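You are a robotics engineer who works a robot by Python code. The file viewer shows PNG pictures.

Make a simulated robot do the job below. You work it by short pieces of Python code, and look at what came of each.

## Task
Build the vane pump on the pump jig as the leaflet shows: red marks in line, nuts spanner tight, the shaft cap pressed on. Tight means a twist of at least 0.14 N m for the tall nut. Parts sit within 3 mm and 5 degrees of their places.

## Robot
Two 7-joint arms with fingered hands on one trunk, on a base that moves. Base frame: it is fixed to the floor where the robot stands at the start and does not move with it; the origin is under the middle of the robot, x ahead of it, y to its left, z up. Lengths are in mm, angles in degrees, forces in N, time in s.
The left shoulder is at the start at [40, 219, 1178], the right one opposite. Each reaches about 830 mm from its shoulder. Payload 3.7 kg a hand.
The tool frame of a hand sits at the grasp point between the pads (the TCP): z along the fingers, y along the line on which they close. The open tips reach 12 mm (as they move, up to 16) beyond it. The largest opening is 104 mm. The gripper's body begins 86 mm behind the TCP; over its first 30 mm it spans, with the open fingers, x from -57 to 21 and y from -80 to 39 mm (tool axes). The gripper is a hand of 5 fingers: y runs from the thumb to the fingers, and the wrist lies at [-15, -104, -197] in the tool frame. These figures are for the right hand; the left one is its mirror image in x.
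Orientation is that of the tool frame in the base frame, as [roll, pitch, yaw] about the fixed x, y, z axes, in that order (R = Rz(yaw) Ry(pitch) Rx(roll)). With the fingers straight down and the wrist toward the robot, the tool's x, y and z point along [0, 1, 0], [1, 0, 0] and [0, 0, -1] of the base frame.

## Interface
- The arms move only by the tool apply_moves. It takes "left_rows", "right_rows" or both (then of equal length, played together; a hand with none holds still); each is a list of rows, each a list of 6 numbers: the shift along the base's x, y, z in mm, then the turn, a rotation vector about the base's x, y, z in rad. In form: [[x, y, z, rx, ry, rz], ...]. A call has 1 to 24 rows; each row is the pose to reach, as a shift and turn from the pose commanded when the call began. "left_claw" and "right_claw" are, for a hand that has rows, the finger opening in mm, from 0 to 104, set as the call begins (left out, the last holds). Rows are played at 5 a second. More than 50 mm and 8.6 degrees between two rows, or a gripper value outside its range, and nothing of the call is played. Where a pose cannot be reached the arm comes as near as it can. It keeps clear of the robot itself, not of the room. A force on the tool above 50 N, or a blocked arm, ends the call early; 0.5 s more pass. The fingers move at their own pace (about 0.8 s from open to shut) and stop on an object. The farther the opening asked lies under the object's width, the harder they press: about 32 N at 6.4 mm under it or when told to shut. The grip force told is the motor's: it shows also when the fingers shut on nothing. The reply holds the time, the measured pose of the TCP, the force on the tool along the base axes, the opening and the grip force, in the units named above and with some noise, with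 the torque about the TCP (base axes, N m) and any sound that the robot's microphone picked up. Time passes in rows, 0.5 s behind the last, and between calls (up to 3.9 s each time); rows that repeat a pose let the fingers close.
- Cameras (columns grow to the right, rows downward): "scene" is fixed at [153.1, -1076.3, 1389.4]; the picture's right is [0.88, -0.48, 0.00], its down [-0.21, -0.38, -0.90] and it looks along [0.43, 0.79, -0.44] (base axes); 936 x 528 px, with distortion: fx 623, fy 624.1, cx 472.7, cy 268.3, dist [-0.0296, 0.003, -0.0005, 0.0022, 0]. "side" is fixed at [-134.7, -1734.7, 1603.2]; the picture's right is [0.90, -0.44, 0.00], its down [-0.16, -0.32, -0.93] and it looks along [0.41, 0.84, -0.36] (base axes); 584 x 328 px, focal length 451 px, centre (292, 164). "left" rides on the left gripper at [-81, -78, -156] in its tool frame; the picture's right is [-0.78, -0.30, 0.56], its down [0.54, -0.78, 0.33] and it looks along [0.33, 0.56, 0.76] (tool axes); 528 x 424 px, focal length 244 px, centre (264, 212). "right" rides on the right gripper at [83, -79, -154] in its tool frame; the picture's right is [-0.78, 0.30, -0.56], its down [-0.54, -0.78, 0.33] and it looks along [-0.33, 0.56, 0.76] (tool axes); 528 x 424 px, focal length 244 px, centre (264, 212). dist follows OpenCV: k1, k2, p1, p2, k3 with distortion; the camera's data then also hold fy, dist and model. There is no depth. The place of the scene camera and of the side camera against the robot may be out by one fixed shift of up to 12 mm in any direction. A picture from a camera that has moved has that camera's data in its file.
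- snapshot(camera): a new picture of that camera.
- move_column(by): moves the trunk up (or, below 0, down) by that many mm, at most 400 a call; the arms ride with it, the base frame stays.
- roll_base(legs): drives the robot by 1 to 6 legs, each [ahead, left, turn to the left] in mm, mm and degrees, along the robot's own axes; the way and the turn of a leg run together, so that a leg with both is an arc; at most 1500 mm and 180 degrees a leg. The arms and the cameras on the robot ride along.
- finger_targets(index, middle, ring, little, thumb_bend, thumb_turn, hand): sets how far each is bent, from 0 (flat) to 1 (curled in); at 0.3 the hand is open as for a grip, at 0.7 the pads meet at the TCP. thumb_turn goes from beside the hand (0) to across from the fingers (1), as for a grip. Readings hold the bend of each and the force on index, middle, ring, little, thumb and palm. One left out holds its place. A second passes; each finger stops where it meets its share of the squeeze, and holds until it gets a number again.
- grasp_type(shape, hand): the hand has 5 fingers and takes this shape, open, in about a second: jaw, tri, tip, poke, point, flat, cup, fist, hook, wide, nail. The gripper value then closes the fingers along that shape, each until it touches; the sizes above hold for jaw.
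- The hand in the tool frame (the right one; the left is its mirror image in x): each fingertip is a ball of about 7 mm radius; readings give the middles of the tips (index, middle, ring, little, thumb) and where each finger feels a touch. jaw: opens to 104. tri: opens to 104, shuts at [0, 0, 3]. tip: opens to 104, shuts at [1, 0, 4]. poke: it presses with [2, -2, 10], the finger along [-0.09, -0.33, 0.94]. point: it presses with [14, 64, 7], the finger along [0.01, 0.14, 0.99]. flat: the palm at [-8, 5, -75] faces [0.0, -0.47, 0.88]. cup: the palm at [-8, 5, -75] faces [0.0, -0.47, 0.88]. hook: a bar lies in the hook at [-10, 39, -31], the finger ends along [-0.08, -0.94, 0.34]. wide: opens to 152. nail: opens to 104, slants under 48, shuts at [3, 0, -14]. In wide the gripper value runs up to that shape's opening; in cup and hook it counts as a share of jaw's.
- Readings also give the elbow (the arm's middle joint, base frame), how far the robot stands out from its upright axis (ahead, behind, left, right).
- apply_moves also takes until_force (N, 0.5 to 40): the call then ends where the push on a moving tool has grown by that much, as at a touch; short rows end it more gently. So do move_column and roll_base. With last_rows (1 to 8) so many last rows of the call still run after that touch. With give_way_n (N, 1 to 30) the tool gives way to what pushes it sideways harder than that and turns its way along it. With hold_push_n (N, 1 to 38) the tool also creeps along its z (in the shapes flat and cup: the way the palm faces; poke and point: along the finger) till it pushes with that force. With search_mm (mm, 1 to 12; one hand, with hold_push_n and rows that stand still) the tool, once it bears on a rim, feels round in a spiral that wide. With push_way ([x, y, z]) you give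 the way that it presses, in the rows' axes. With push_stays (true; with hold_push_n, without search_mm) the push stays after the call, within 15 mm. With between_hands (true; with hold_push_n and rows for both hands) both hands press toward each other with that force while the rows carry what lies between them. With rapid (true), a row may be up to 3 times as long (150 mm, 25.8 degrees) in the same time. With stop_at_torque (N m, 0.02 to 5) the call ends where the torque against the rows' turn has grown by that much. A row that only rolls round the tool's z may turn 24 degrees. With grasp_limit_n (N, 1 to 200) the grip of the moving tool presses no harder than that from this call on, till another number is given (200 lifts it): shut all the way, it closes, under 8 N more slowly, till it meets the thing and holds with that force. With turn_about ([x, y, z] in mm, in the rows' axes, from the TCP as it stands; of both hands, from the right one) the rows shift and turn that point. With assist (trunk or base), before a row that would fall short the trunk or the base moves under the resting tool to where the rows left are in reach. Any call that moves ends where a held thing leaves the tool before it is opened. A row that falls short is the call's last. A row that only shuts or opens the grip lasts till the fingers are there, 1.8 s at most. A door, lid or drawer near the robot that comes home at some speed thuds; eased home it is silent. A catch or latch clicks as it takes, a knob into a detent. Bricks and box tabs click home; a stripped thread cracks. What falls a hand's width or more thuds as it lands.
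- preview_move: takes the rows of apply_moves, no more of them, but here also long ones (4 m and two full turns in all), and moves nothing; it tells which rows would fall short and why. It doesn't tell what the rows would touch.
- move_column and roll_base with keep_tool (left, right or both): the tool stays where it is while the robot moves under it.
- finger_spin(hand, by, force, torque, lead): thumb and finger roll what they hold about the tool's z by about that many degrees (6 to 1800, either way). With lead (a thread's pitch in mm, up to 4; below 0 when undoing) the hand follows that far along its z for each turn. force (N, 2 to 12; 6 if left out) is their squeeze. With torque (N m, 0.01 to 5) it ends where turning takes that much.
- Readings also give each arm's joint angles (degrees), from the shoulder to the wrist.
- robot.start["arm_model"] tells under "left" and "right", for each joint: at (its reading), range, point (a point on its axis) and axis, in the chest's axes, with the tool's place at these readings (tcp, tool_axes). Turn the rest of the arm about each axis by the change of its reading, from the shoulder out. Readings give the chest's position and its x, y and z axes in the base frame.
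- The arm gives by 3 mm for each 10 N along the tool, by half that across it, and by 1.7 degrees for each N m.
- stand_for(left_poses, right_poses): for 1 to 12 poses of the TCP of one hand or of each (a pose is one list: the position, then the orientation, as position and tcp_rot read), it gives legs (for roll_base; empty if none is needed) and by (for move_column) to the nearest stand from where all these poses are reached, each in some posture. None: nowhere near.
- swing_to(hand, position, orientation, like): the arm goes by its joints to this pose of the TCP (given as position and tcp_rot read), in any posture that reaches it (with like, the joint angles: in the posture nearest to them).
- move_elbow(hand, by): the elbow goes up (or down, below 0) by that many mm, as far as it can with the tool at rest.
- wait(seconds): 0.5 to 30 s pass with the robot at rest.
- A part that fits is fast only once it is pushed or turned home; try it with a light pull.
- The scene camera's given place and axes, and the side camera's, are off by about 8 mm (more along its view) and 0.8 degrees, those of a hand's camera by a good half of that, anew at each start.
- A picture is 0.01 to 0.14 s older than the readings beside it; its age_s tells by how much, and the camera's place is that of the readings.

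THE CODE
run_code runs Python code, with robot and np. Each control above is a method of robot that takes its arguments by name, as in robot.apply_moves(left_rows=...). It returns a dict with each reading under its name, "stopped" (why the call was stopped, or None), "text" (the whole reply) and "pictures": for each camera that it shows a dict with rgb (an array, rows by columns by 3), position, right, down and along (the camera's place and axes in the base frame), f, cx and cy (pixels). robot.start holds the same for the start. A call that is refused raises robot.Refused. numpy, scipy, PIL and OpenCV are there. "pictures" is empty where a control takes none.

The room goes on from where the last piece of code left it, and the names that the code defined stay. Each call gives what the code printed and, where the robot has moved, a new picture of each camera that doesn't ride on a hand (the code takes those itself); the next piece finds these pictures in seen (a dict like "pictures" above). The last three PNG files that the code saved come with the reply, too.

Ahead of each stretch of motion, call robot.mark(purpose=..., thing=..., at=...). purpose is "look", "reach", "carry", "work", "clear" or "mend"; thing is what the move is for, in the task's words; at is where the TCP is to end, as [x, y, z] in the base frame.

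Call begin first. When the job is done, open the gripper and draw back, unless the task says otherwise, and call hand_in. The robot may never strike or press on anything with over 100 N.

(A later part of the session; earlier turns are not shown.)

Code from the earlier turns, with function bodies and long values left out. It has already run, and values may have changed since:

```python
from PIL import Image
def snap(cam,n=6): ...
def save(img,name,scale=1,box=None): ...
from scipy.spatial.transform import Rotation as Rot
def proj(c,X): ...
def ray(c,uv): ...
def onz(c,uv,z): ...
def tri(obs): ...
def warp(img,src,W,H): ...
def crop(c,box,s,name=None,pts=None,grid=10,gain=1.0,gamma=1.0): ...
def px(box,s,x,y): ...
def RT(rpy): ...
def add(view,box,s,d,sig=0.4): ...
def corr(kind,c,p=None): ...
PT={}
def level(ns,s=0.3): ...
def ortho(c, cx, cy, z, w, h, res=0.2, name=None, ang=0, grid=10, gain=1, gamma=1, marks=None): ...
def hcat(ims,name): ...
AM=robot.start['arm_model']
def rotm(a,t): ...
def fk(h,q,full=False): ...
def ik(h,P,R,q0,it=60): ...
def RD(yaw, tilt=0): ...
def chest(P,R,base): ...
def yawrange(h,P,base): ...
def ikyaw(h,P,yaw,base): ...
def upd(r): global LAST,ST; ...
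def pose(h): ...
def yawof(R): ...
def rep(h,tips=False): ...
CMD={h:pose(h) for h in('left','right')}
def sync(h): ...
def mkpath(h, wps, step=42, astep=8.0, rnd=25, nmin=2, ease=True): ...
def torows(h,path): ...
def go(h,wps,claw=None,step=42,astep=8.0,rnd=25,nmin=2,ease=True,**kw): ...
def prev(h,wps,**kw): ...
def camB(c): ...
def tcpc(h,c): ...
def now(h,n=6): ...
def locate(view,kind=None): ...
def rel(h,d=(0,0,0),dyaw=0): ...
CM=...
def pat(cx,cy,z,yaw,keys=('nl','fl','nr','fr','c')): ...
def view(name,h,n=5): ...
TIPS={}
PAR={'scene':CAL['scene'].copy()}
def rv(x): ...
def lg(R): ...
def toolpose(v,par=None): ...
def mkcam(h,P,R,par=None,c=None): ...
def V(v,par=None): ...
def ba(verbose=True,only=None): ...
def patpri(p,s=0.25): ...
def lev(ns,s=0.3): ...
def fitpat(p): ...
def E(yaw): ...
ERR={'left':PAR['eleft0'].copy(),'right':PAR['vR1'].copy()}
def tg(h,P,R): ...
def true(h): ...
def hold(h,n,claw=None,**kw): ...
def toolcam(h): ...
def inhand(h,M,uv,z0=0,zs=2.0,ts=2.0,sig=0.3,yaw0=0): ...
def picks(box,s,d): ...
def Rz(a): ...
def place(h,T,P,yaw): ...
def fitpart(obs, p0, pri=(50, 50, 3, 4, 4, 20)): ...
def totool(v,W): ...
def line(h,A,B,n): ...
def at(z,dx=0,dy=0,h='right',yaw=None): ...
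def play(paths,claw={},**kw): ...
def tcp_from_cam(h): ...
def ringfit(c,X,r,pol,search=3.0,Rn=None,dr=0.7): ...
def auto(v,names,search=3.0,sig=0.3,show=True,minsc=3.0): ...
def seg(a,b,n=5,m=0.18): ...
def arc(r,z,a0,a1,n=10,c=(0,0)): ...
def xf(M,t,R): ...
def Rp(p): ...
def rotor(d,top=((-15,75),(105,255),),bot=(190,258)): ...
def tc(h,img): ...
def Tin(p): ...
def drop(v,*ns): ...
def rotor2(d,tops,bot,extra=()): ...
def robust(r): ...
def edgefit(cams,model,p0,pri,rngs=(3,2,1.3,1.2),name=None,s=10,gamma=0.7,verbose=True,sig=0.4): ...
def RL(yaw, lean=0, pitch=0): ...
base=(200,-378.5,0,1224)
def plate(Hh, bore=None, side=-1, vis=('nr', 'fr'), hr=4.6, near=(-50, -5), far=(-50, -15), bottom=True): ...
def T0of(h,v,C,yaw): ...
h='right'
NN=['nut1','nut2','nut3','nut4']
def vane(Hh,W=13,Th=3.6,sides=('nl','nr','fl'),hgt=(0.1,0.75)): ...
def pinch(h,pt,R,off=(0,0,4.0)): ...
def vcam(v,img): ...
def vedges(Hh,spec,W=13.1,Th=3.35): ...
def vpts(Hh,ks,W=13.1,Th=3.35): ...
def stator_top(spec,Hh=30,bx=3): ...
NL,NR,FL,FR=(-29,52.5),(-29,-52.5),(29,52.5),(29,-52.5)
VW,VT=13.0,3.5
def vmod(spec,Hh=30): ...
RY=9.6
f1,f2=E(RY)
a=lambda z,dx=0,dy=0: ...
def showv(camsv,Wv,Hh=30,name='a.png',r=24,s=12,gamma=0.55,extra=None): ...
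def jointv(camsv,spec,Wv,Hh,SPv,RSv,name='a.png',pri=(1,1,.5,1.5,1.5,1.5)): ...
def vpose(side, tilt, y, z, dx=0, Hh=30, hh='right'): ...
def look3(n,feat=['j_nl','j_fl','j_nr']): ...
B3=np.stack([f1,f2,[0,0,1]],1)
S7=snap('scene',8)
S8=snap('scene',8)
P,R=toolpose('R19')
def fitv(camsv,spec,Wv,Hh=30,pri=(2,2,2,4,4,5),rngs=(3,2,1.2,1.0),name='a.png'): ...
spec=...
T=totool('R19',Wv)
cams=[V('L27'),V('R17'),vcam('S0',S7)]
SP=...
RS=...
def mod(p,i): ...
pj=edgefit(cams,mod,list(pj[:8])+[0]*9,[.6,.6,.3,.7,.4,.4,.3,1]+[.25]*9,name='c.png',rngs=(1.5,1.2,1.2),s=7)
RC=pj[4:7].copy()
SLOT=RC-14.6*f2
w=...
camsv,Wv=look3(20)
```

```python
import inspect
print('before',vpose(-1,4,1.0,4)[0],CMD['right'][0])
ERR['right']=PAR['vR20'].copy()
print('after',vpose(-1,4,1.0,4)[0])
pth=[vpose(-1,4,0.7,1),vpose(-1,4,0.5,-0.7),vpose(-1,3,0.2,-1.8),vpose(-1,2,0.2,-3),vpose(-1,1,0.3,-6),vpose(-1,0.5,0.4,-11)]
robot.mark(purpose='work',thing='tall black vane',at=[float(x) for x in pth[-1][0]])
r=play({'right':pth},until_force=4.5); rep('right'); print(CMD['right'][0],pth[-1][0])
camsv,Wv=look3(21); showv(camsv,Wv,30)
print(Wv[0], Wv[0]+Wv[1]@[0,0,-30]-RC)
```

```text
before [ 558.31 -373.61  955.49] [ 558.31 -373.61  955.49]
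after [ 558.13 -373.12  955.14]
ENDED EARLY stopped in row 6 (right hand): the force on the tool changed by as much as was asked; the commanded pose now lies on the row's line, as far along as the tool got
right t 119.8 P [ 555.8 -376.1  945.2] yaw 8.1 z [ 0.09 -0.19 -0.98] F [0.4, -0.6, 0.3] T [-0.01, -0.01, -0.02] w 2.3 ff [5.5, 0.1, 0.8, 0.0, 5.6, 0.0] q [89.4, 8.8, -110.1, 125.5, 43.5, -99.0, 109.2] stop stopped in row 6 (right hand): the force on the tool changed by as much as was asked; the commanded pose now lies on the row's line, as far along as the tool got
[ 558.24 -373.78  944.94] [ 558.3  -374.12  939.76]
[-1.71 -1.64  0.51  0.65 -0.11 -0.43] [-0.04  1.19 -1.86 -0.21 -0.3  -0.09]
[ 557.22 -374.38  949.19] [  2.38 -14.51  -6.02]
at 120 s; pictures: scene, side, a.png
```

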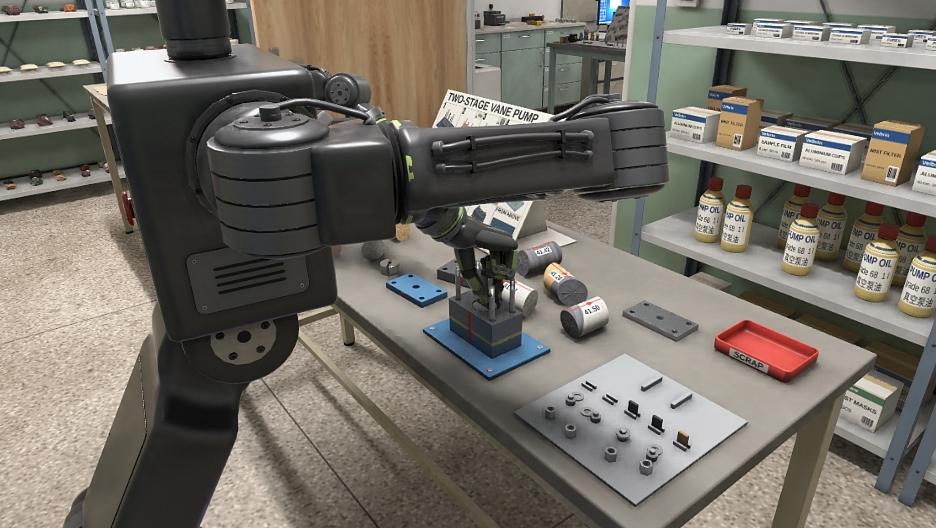

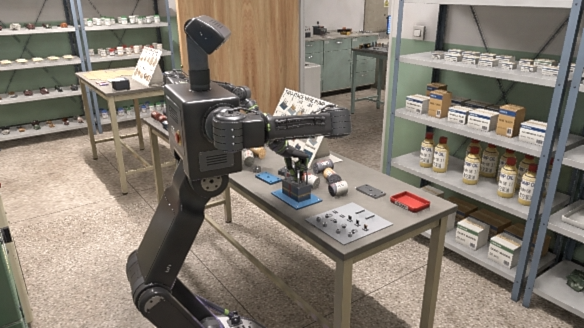

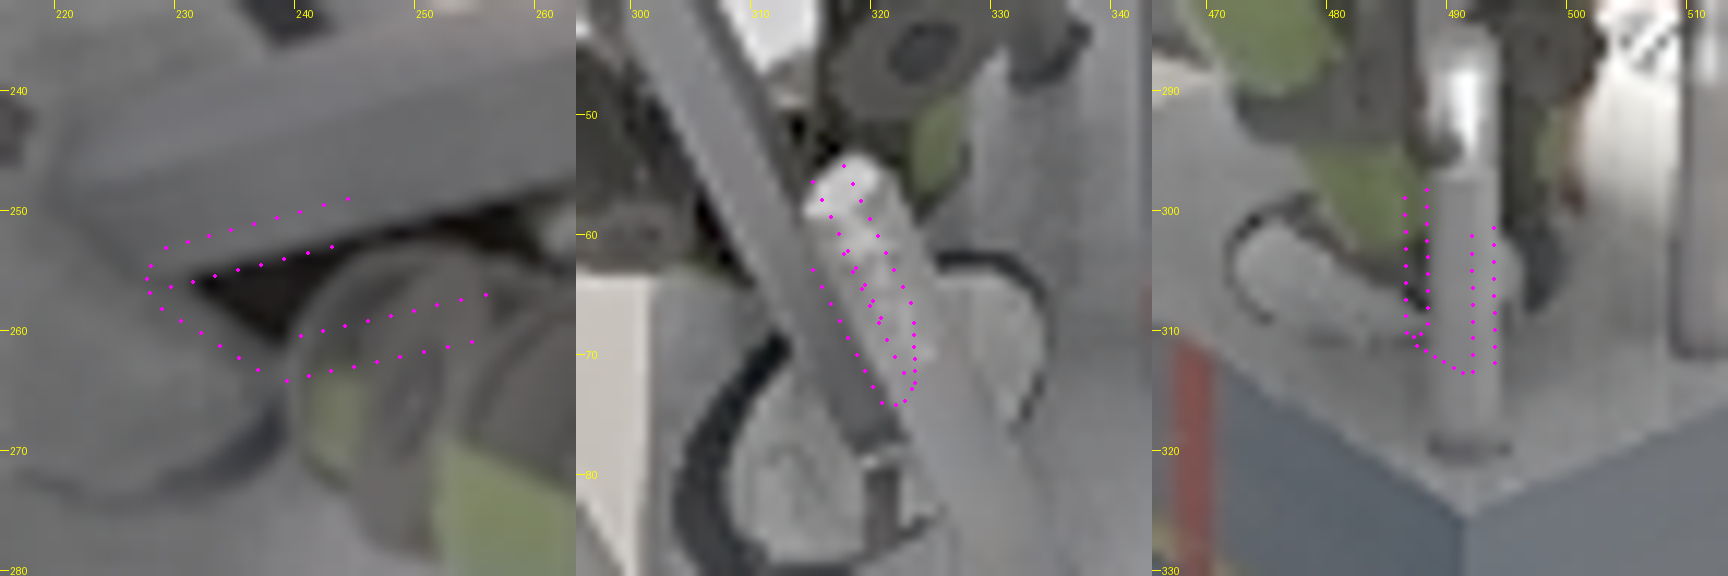

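```python
b=(205,215,325,305)
hcat([crop(V('R20'),b,7,gamma=0.6),crop(V('R21'),b,7,gamma=0.6)],'a.png')
hcat([crop(V('L30'),(295,35,350,100),12,gamma=0.7),crop(V('L31'),(295,35,350,100),12,gamma=0.7)],'b.png')
print(LAST['text'])
print(TIPS['R20'],TIPS['R21'])
```

```text
clock: 119.8
left_position: [530.5, -108.8, 996.9]
left_tcp_rot: [179.7, -0.3, 35.8]
left_ft_force: [-0.6, 0.7, -0.6]
left_wrist_torque: [0.0, 0.01, 0.0]
left_width: 70.9
left_finger_force: 0.0
left_shape: jaw
left_bend: [0.42, 0.42, 0.42, 0.43, 0.44, 0.99]
left_finger forces: [0.1, 0.0, 0.0, 0.0, 0.1, 0.0]
left_fingertips: [[-6.3, 43.5, 4.1], [11.0, 43.0, 3.3], [28.6, 44.5, 0.0], [42.5, 42.3, -13.4], [-0.6, -43.8, 3.0]]
left_joint angles: [73.5, 91.9, -82.0, 133.0, 94.8, -47.1, -17.5]
left_elbow: [248.7, 160.4, 1233.0]
right_position: [555.8, -376.1, 945.2]
right_tcp_rot: [176.5, 11.4, 97.4]
right_ft_force: [0.4, -0.6, 0.3]
right_wrist_torque: [-0.01, -0.01, -0.02]
right_width: 2.3
right_finger_force: 5.5
right_shape: tip
right_bend: [0.69, 1.0, 1.0, 1.0, 0.7, 1.0]
right_finger forces: [5.5, 0.1, 0.8, 0.0, 5.6, 0.0]
right_fingertips: [[0.9, 7.6, 3.5], [-8.0, -2.5, -59.4], [-24.8, -4.8, -66.3], [-37.7, -5.2, -71.0], [-0.7, -7.1, 3.4]]
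right_touch: [[1.6, 4.1, 2.6], -, [-29.6, 18.8, -27.7], -, [0.9, -1.7, 3.4]]
right_joint angles: [89.4, 8.8, -110.1, 125.5, 43.5, -99.0, 109.2]
right_elbow: [554.5, -624.4, 1217.9]
right joints allow a turn about the tool's z of: [70.0, -80.0]
trunk travel left (down, up): [-469.0, 3.0]
robot x, y, heading: [193.6, -373.8, 0.2]
stands out: [424.0, 290.0, 606.0, 321.0]
chest position: [200.5, -374.8, 1230.3]
chest axes: [[1.0, 0.0012, -0.0015], [-0.0012, 1.0, -0.0019], [0.0015, 0.0019, 1.0]]
stopped in row 6 (right hand): the force on the tool changed by as much as was asked; the commanded pose now lies on the row's line, as far along as the tool got
[[  0.9   7.6   3.5]
 [ -8.   -2.5 -59.4]
 [-24.8  -4.8 -66.3]
 [-37.7  -5.2 -71. ]
 [  0.4  -5.5   3. ]] [[  0.9   7.6   3.5]
 [ -8.   -2.5 -59.4]
 [-24.8  -4.8 -66.3]
 [-37.7  -5.2 -71. ]
 [ -0.7  -7.1   3.4]]
at 120 s; pictures: a.png, b.png
```

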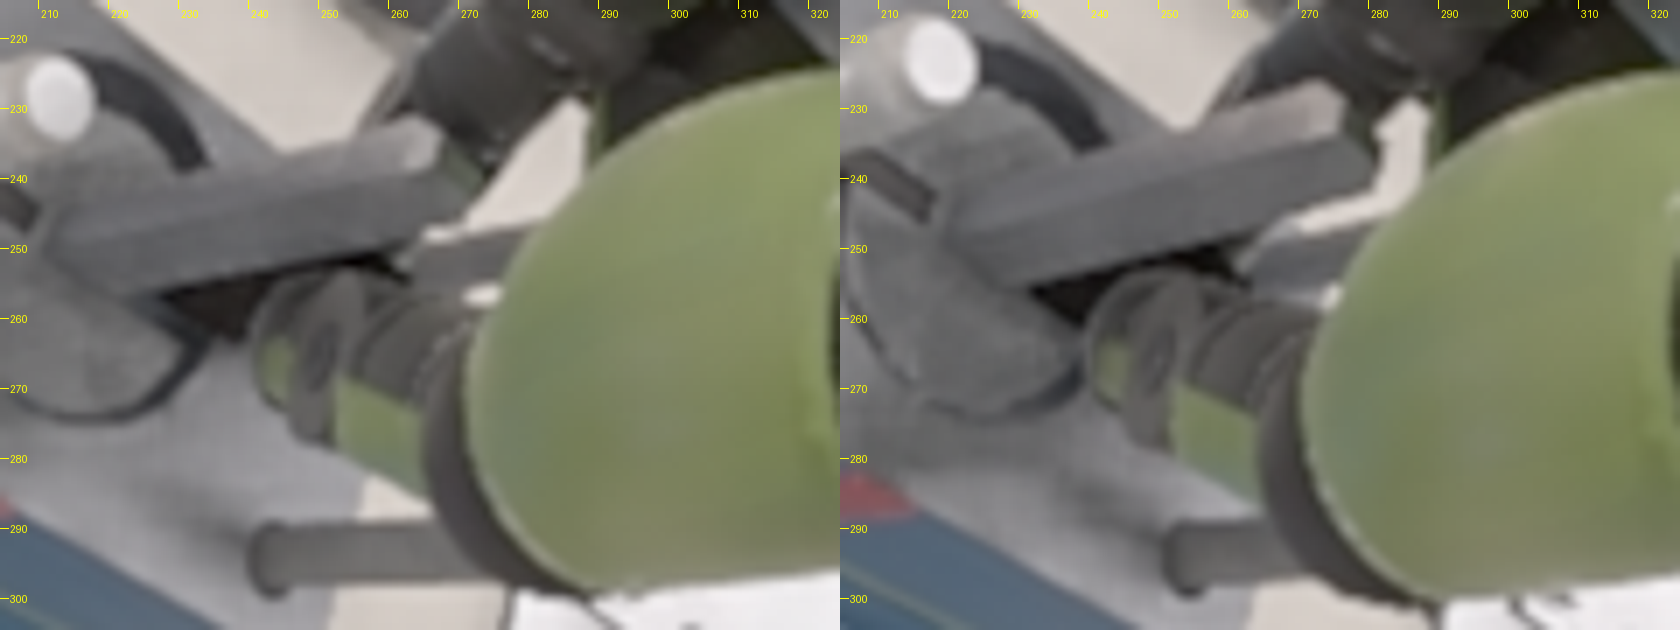

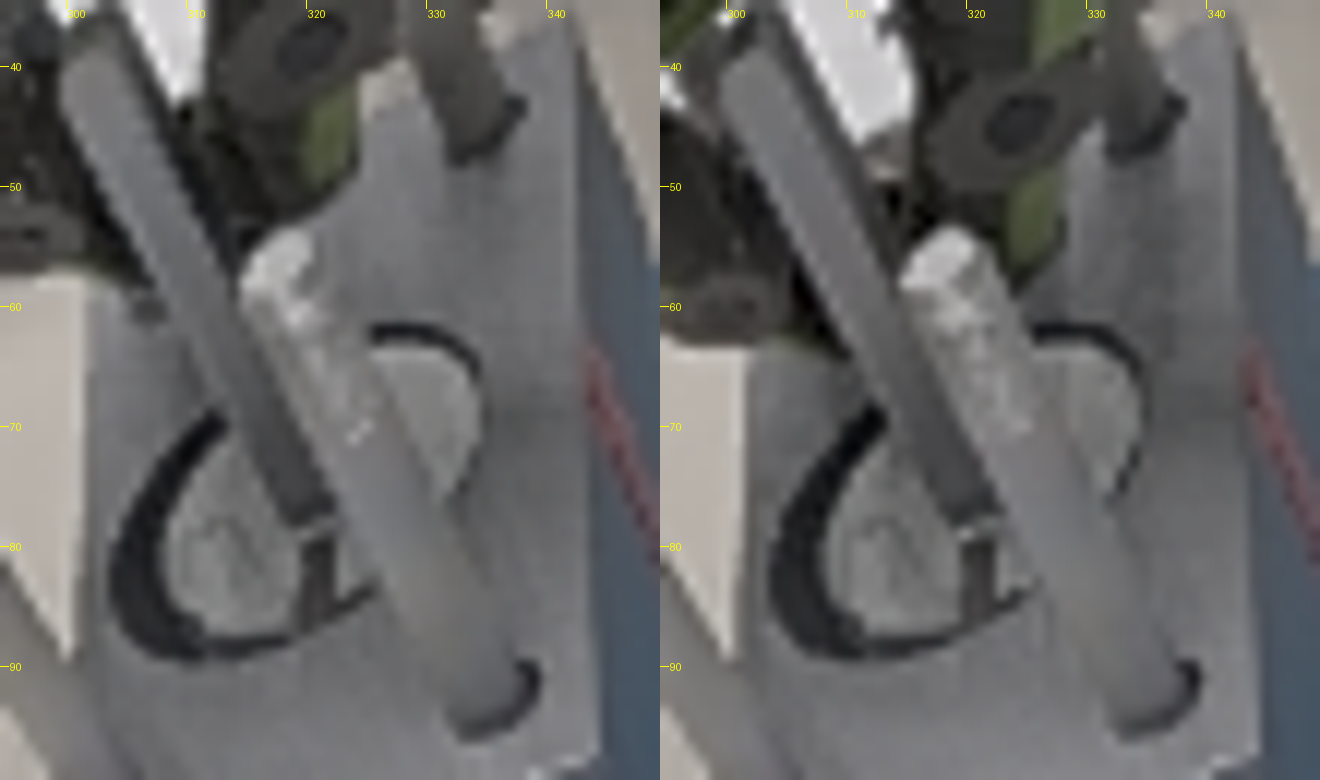

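```python
b=(220,238,280,275)
def ov(v,W,Hh=30):
    c=V(v); M=xf(vedges(Hh,[('v',k,0,Hh) for k in('nl','nr','fl')]+[('b','nl','nr'),('t','nl','nr'),('t','nl','fl')],VW,VT),*W); return proj(c,M[:,:3])
P,R=toolpose('R20'); W0=(P+R@T[0],R@T[1])
o=Image.new('RGB',(1800,1110))
o.paste(crop(V('R20'),b,15,gamma=0.45),(0,0)); o.paste(crop(V('R21'),b,15,gamma=0.45),(900,0))
o.paste(crop(V('R20'),b,15,gamma=0.45,pts=ov('R20',W0)),(0,555)); o.paste(crop(V('R21'),b,15,gamma=0.45,pts=np.vstack([ov('R21',Wv),proj(V('R21'),xf(seg((-2.25,-7.62,0),(-2.25,-18,0),10,0),RC,Rz(RY))[:,:3])])),(900,555)); o.save('a.png')
S=camsv[2]; crop(S,(455,270,530,335),14,'b.png',gamma=0.6)
```

```text
at 120 s; pictures: a.png, b.png
```

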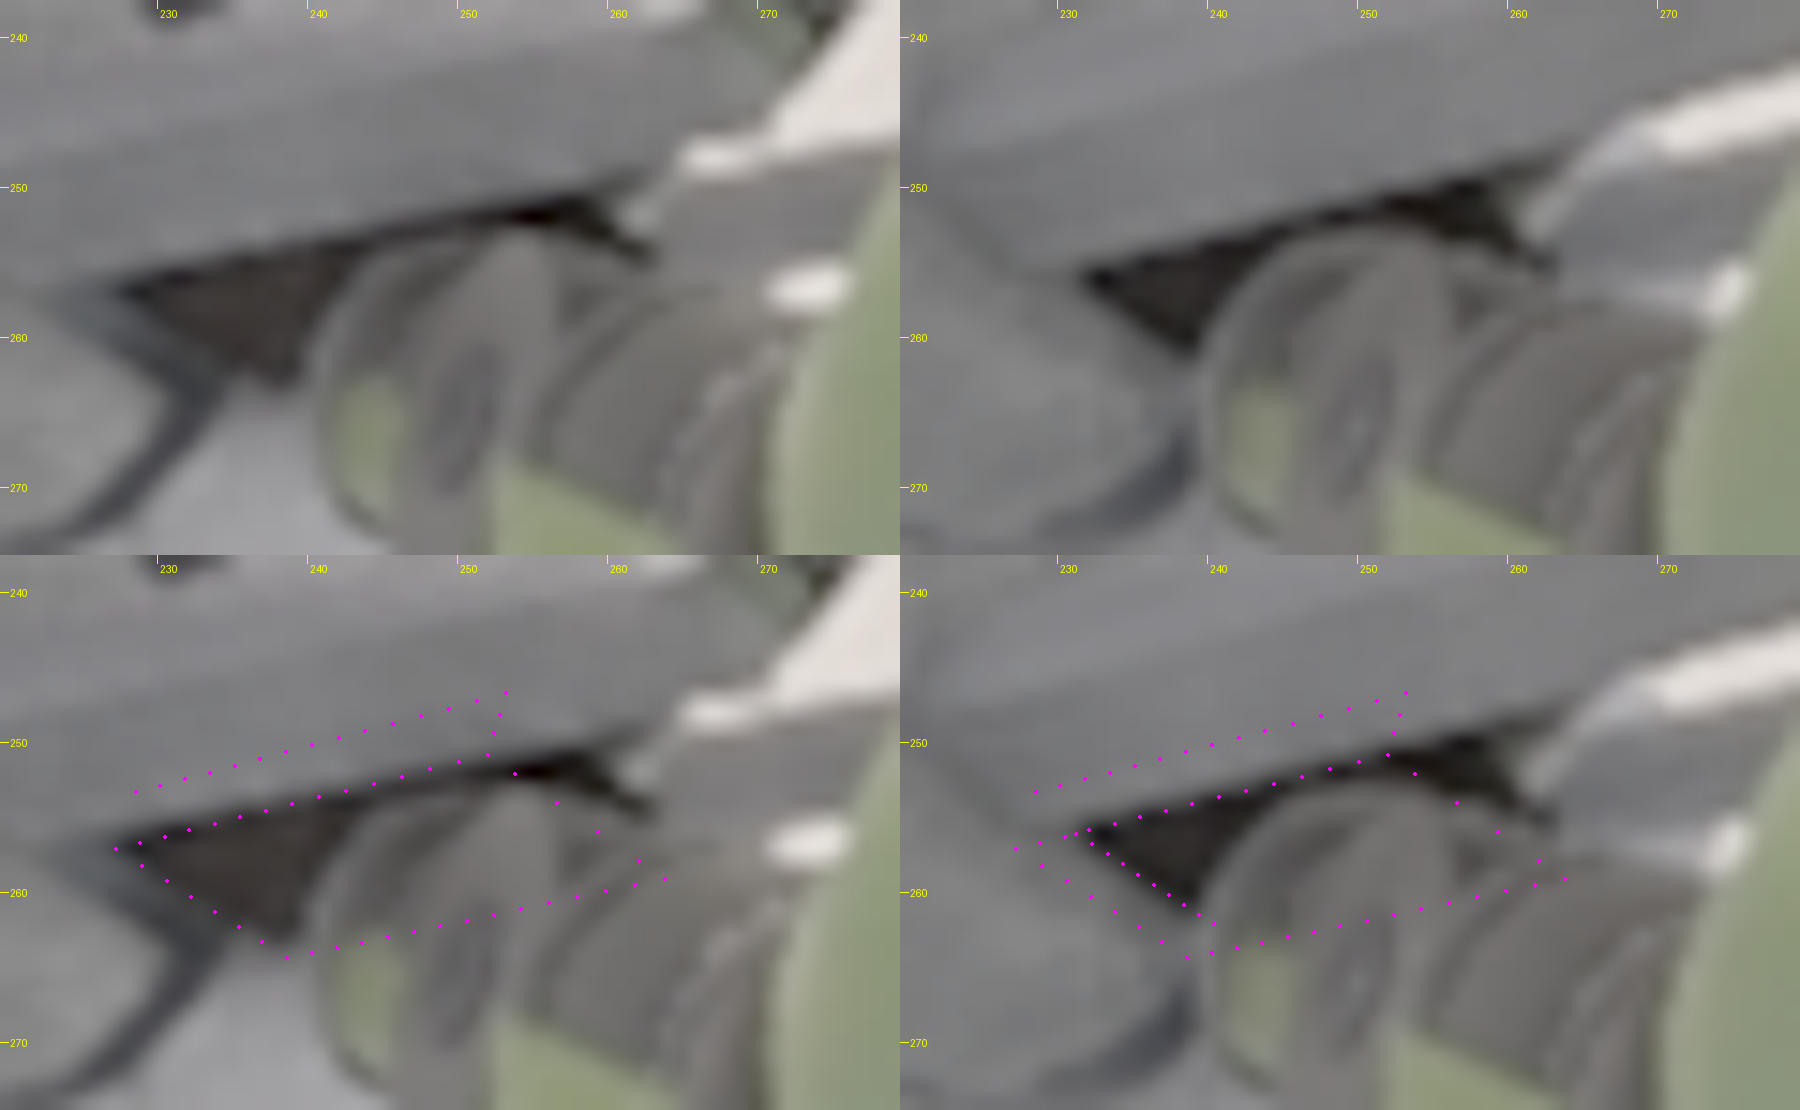

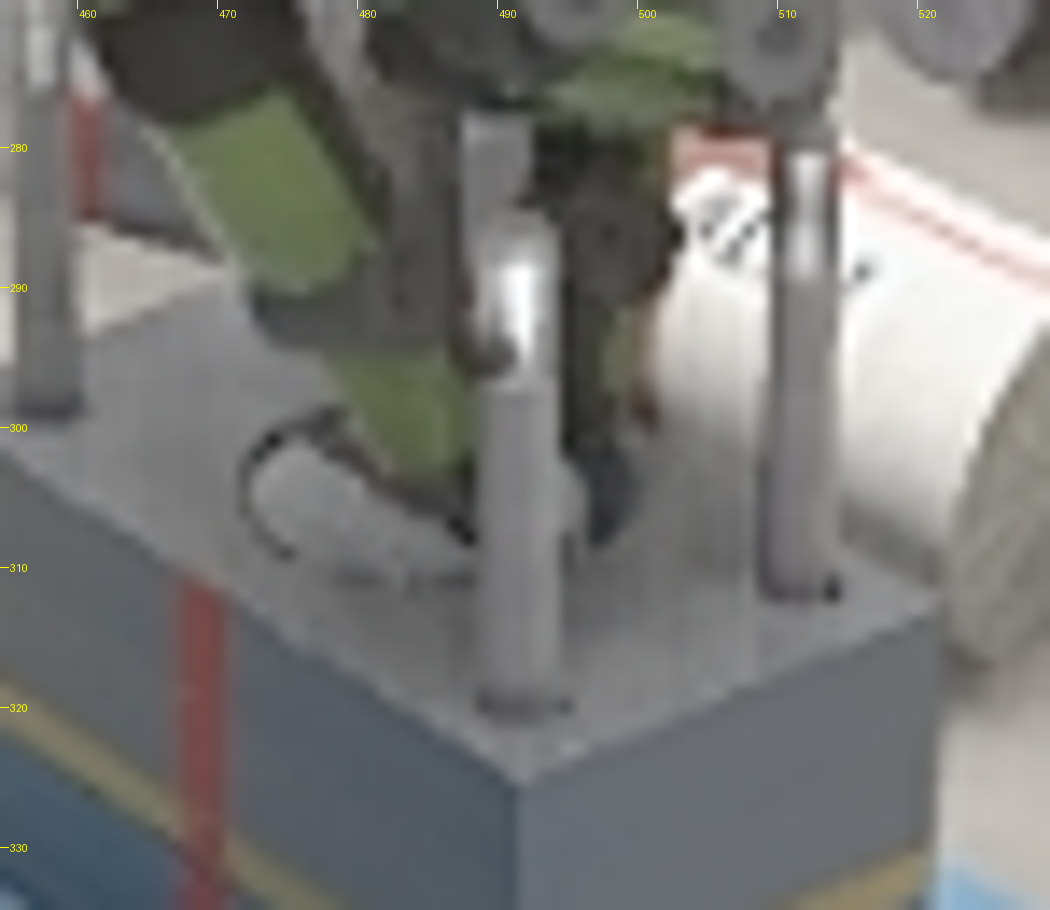

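```python
for v in TIPS:
    if v[0]=='R' and int(v[1:])>=11: print(v,TIPS[v][0],TIPS[v][4],np.round(np.linalg.norm(TIPS[v][0]-TIPS[v][4]),1),np.round(CM[v][0],1))
print(T, VW,VT)
P,R=toolpose('R21'); print('ring touch',P+R@np.array([-29.6,18.8,-27.7]),PT['st_fr'])
print('idx',P+R@TIPS['R21'][0]-RC,'thumb',P+R@TIPS['R21'][4]-RC)
for t in (TIPS['R21'][0],TIPS['R21'][4],TIPS['R20'][4]): 
    d=P+R@t-RC; print(d@f1,d@f2,d[2])
```

```text
R11 [1.5 5.5 3.6] [ 0.1 -8.4  2.9] 14.0 [ 619.5 -535.   932. ]
R12 [1.5 5.5 3.6] [ 1.7 -9.   2.3] 14.6 [ 554.9 -344.6  981.3]
R13 [1.5 5.5 3.6] [ 1.7 -9.   2.3] 14.6 [ 554.  -343.5  955.1]
R14 [1.5 5.5 3.6] [ 1.7 -9.   2.3] 14.6 [ 554.9 -348.   955.2]
R15 [2.3 5.2 4. ] [ 1.6 -9.1  2.1] 14.4 [ 555.4 -348.8  952.4]
R16 [2.1 5.8 4.5] [ 1.1 -9.4  2.3] 15.4 [ 554.8 -345.   941.1]
R17 [-0.2 12.7  3.4] [ -0.2 -14.3   3. ] 27.0 [ 554.8 -348.  1006.1]
R18 [ 1.3 15.8  4.3] [  0.1 -17.4   2.8] 33.3 [ 626.8 -573.1  892.5]
R19 [0.9 7.6 3.5] [ 0.4 -5.5  3. ] 13.1 [ 626.8 -573.1  932.5]
R20 [0.9 7.6 3.5] [ 0.4 -5.5  3. ] 13.1 [ 558.3 -373.6  955.5]
R21 [0.9 7.6 3.5] [-0.7 -7.1  3.4] 14.8 [ 558.2 -373.8  944.9]
(array([ 0.16,  1.05, -3.8 ]), array([[ 0.04,  0.98, -0.19],
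       [ 1.  , -0.03,  0.06],
       [ 0.05, -0.19, -0.98]])) 13.0 3.5
ring touch [ 576.49 -396.28  979.55] [ 579.93 -397.44  979.86]
idx [  9.3  -13.86  17.08] thumb [ -5.04 -17.47  16.63]
6.853708941428607 -15.219496432651452 17.07922982462844
-7.880464203915668 -16.384766543878747 16.625041217443595
-6.263933406627103 -15.26873215420918 16.892053244312024
at 120 s; pictures: none, as the robot has not moved
```

```python
P,R=CMD['right']
robot.mark(purpose='clear',thing='tall black vane',at=[float(x) for x in P+[0,0,70]])
r=play({'right':[(P+[0,0,0.2],R),(P+[0,0,0.4],R),(P+[0,0,1],R),(P+[0,0,12],R),(P+[0,0,38],R),(P+[0,0,62],R),(P+[0,0,72],R)]},{'right':12}); rep('right')
camsv,Wv=look3(22)
ims=[]
for c in camsv:
    m=proj(c,RC)[0].astype(int); ims.append(crop(c,(m[0]-32,m[1]-32,m[0]+32,m[1]+32),9,gamma=0.7))
hcat(ims,'a.png')
```

```text
right t 123.0 P [ 557.1 -374.1 1016.9] yaw 8.2 z [ 0.09 -0.19 -0.98] F [0.4, -0.4, -0.3] T [0.04, 0.0, -0.04] w 12.6 ff [0.1, 0.1, 0.1, 0.1, 0.1, 0.1] q [96.7, 10.3, -100.1, 128.4, 54.9, -102.4, 105.6] stop None
[-2.09 -0.43  0.06  0.67  0.02 -0.42] [-0.12  1.18 -1.85 -0.22 -0.3  -0.09]
at 123 s; pictures: scene, side, a.png
```

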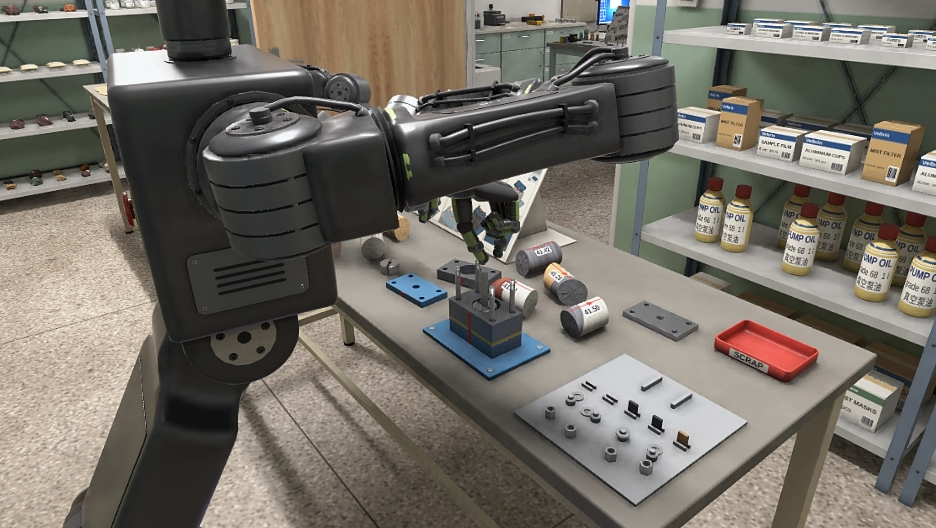

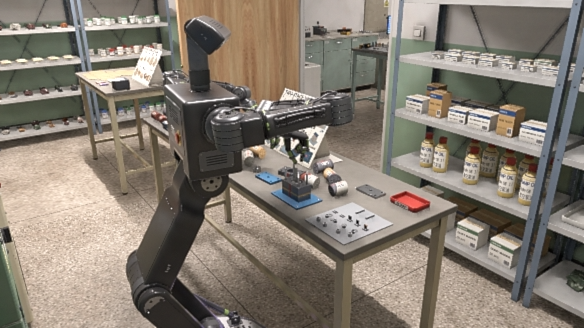

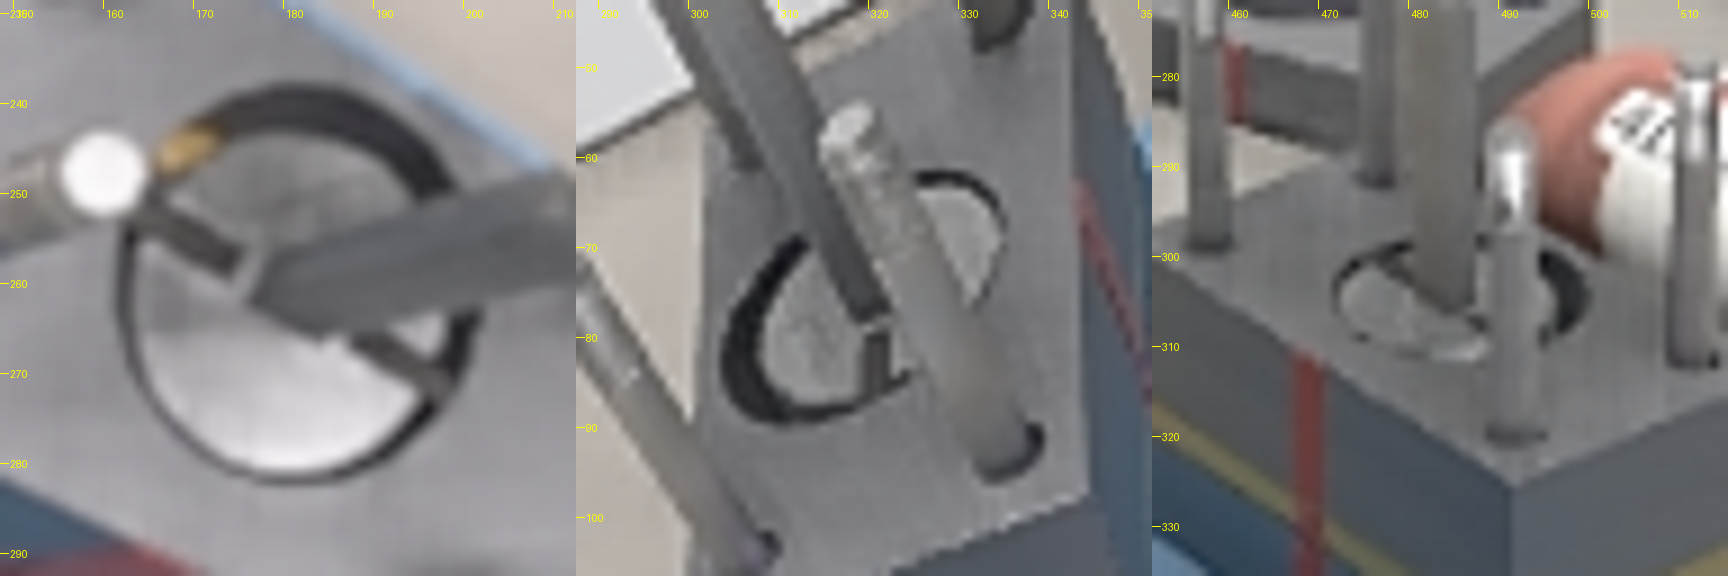

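```python
ERR['right']=PAR['vR22'].copy()
MP=fitpat('mid'); print(MP)
Rg=RD(MP[3]); Pg=np.array([MP[0],MP[1],872.3])+Rg[:,0]*4.5
print(Pg)
prev('right',[tg('right',Pg+[-20,0,110],MP[3]),tg('right',Pg,MP[3]),tg('right',Pg+[0,0,100],MP[3]),tg('right',(700,-420,1010),100),tg('right',(555,-365,1020),189.15),tg('right',(555,-365,938),189.15)])
S=camsv[2]; crop(S,(610,290,710,350),12,'a.png')
ortho(V('R22'),831,-448,870.5,160,110,0.2,'b.png')
```

```text
[ 831.4  -448.51  870.52   10.61]
[ 830.57 -444.09  872.3 ]
37 rows: right hand would fall short: row 23, 24 (row 23: the arm would meet the robot's body; short by 7.0 mm and 81.0 degrees; another posture of the arm reaches the last pose; with assist the robot looks for a place from which the rows are in reach)
right fingertips at the last pose, as now bent (base frame): [[543.0, -369.0, 935.0], [558.0, -355.0, 985.0], [558.0, -339.0, 993.0], [557.0, -327.0, 1000.0], [569.0, -364.0, 936.0]]
at 123 s; pictures: scene, side, a.png, b.png
```

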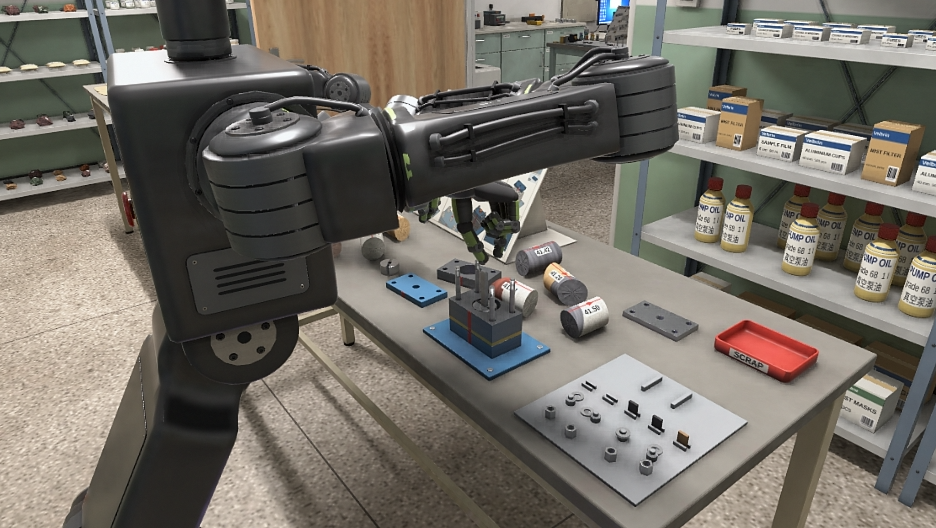

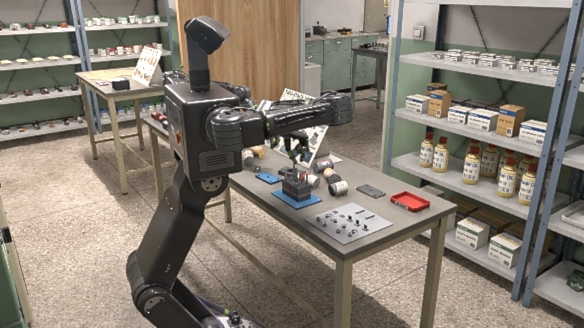

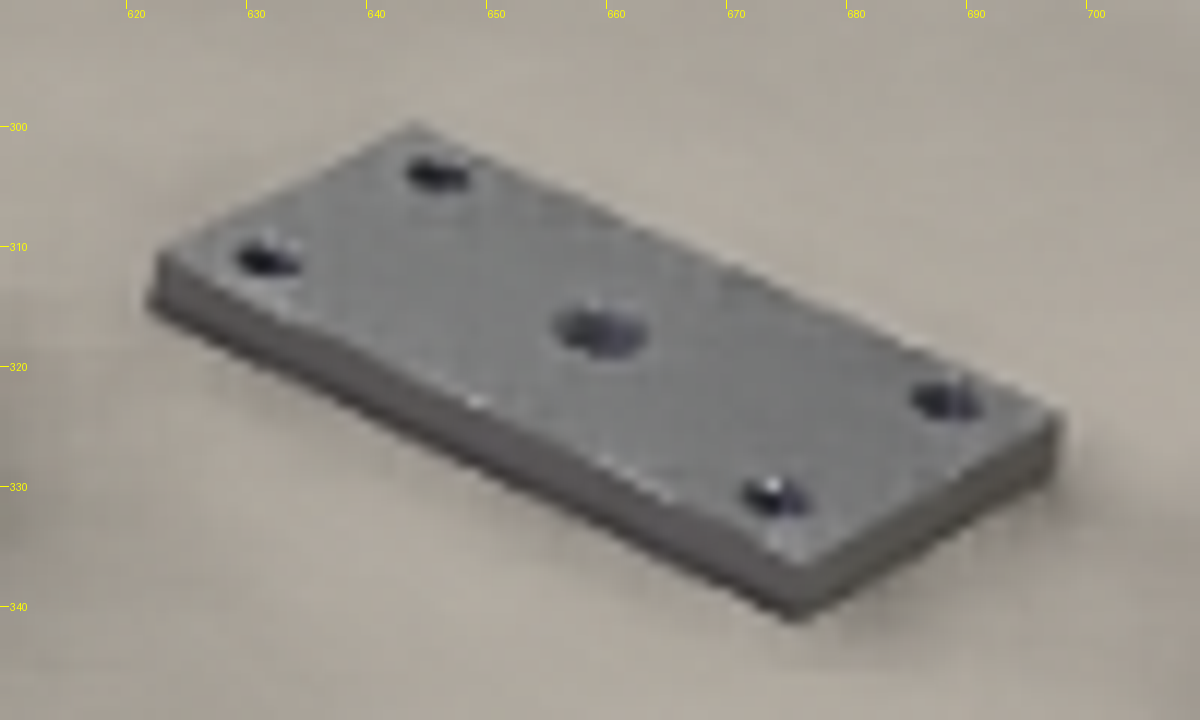

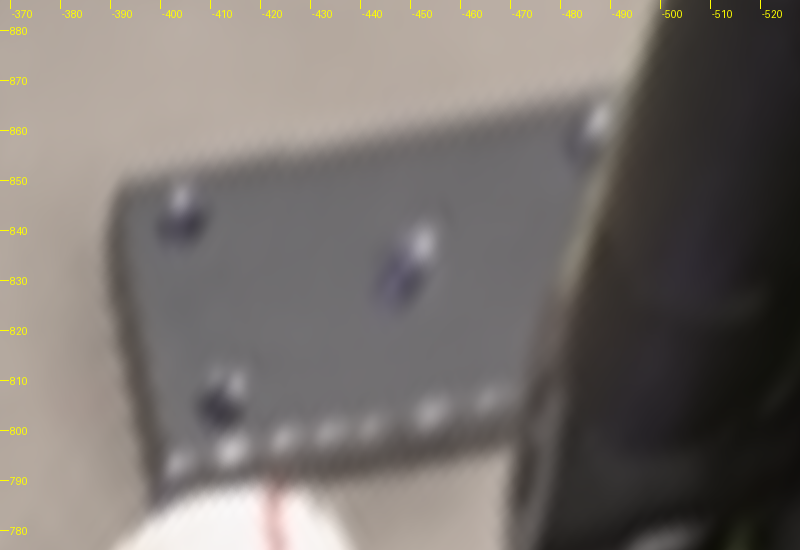

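```python
def prevu(h,wps,n=24):
    p=mkpath(h,wps); idx=np.unique(np.round(np.linspace(0,len(p)-1,min(n,len(p)))).astype(int))
    rows=np.array(torows(h,[p[i] for i in idx]))
    for i in range(1,len(rows)):
        a=np.linalg.norm(rows[i,3:])
        if a>2 and rows[i,3:]@rows[i-1,3:]<0: rows[i,3:]*=(a-2*np.pi)/a
    r=robot.preview_move(**{h+'_rows':rows.tolist()}); print(len(p),'rows:',r['text']); return r
base_=[tg('right',Pg+[-20,0,110],MP[3]),tg('right',Pg,MP[3]),tg('right',Pg+[0,0,100],MP[3])]
r=prevu('right',base_+[tg('right',(700,-420,1010),100),tg('right',(555,-365,1020),189.15),tg('right',(555,-365,938),189.15)])
r=prevu('right',base_+[tg('right',(700,-420,1010),100),tg('right',(555,-365,1020),170)])
r=prevu('right',base_+[tg('right',(700,-420,1010),-80),tg('right',(555,-365,1020),-170.85),tg('right',(555,-365,938),-170.85)])
print(r.keys()); print(AM['right']['range']); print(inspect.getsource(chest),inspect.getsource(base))
```

```text
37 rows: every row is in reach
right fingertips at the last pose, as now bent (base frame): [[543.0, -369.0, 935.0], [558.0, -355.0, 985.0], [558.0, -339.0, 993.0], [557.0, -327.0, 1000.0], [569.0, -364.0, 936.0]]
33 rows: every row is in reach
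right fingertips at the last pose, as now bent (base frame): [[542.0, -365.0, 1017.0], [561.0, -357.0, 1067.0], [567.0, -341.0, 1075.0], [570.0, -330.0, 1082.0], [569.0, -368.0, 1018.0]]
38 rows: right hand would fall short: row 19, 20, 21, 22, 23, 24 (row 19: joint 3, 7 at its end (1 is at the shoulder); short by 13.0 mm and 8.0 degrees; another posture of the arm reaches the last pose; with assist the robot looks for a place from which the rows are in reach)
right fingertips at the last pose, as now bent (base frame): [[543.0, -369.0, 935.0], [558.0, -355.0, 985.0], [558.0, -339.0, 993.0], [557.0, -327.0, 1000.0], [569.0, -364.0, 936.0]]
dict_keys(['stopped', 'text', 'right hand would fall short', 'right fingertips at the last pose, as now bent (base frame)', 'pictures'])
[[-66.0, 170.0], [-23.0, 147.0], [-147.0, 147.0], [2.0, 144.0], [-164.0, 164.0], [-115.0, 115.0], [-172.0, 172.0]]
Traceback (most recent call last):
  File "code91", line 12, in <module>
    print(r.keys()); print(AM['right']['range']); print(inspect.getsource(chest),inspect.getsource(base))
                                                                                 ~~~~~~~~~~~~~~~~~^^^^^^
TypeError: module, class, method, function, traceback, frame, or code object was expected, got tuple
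at 123 s; pictures: scene, side
```

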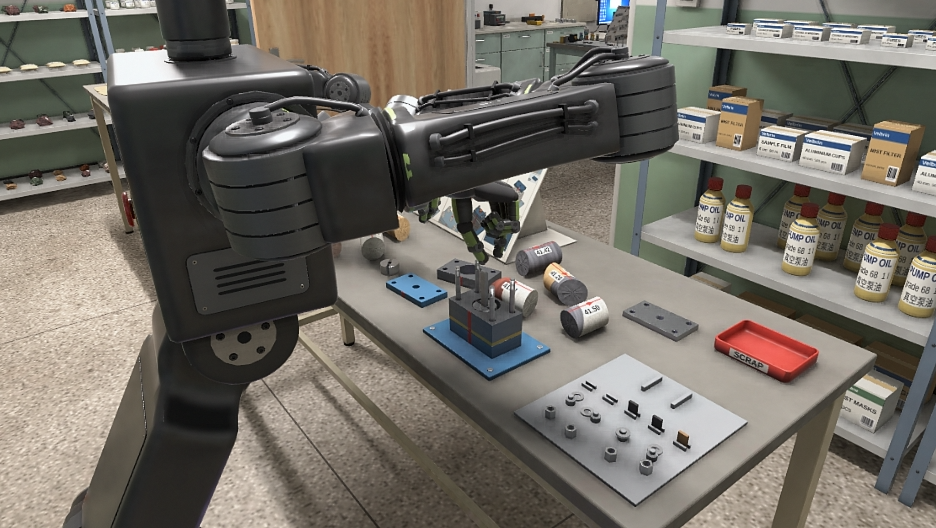

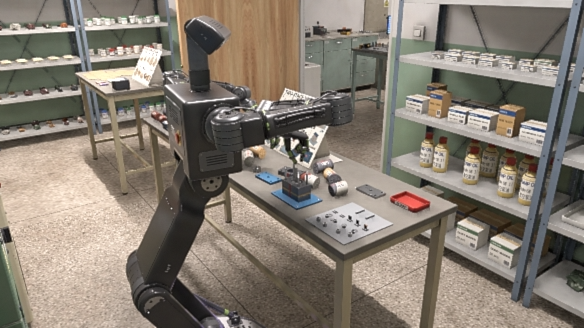

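```python
def torows(h,path):
    P0,R0=CMD[h]; rows=np.array([np.concatenate([P-P0,Rot.from_matrix(R@R0.T).as_rotvec()]) for P,R in path])
    for i in range(1,len(rows)):
        a=np.linalg.norm(rows[i,3:])
        if a>2 and rows[i,3:]@rows[i-1,3:]<0: rows[i,3:]*=(a-2*np.pi)/a
    return rows.tolist()
def mark(purpose,thing,P): robot.mark(purpose=purpose,thing=thing,at=[round(float(x),1) for x in (P[0] if isinstance(P,tuple) else P)])
mark('reach','grey mid plate',Pg)
upd(robot.grasp_type(shape='tri',hand='right')); rep('right',True)
r=go('right',[tg('right',Pg+[-60,15,125],MP[3]),tg('right',Pg+[0,0,45],MP[3])],claw=78); rep('right',True)
view('R23','right',8); auto('R23',['mid_nl','mid_fl','mid_c','mid_nr','mid_fr','j_nl','j_fl','j_nr','j_fr'],4,minsc=3)
crop(V('R23'),(0,0,528,424),2.5,'a.png',pts=proj(V('R23'),[PT[k] for k in PT if k.startswith('mid')]))
```

```text
right t 123.9 P [ 557.1 -373.9 1017.3] yaw 8.2 z [ 0.09 -0.19 -0.98] F [0.7, -0.9, 0.0] T [0.01, 0.0, 0.02] w 95.5 ff [0.1, 0.0, 0.0, 0.0, 0.0, 0.0] q [96.8, 10.3, -100.1, 128.4, 54.9, -102.4, 105.6] stop None
  tips [[8.2, 57.4, 4.3], [-9.2, 54.8, 3.5], [-25.1, -7.2, -54.8], [-37.2, -8.1, -61.8], [0.0, -59.6, 2.8]] bend [0.31, 0.33, 0.95, 0.96, 0.34, 0.98]
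right t 126.3 P [ 831.2 -445.   918.8] yaw 10.6 z [-0. -0. -1.] F [0.2, 0.2, 0.4] T [0.03, 0.02, -0.01] w 78.0 ff [0.0, 0.0, 0.1, 0.0, 0.0, 0.0] q [82.7, 20.9, -100.4, 71.7, 56.4, -50.4, 55.9] stop None
  tips [[8.5, 46.4, 4.1], [-9.1, 45.8, 3.8], [-25.1, -7.2, -54.8], [-37.2, -8.1, -61.8], [0.5, -46.0, 2.3]] bend [0.4, 0.4, 0.95, 0.96, 0.39, 0.99]
at 126 s; pictures: scene, side, f.png, a.png
```

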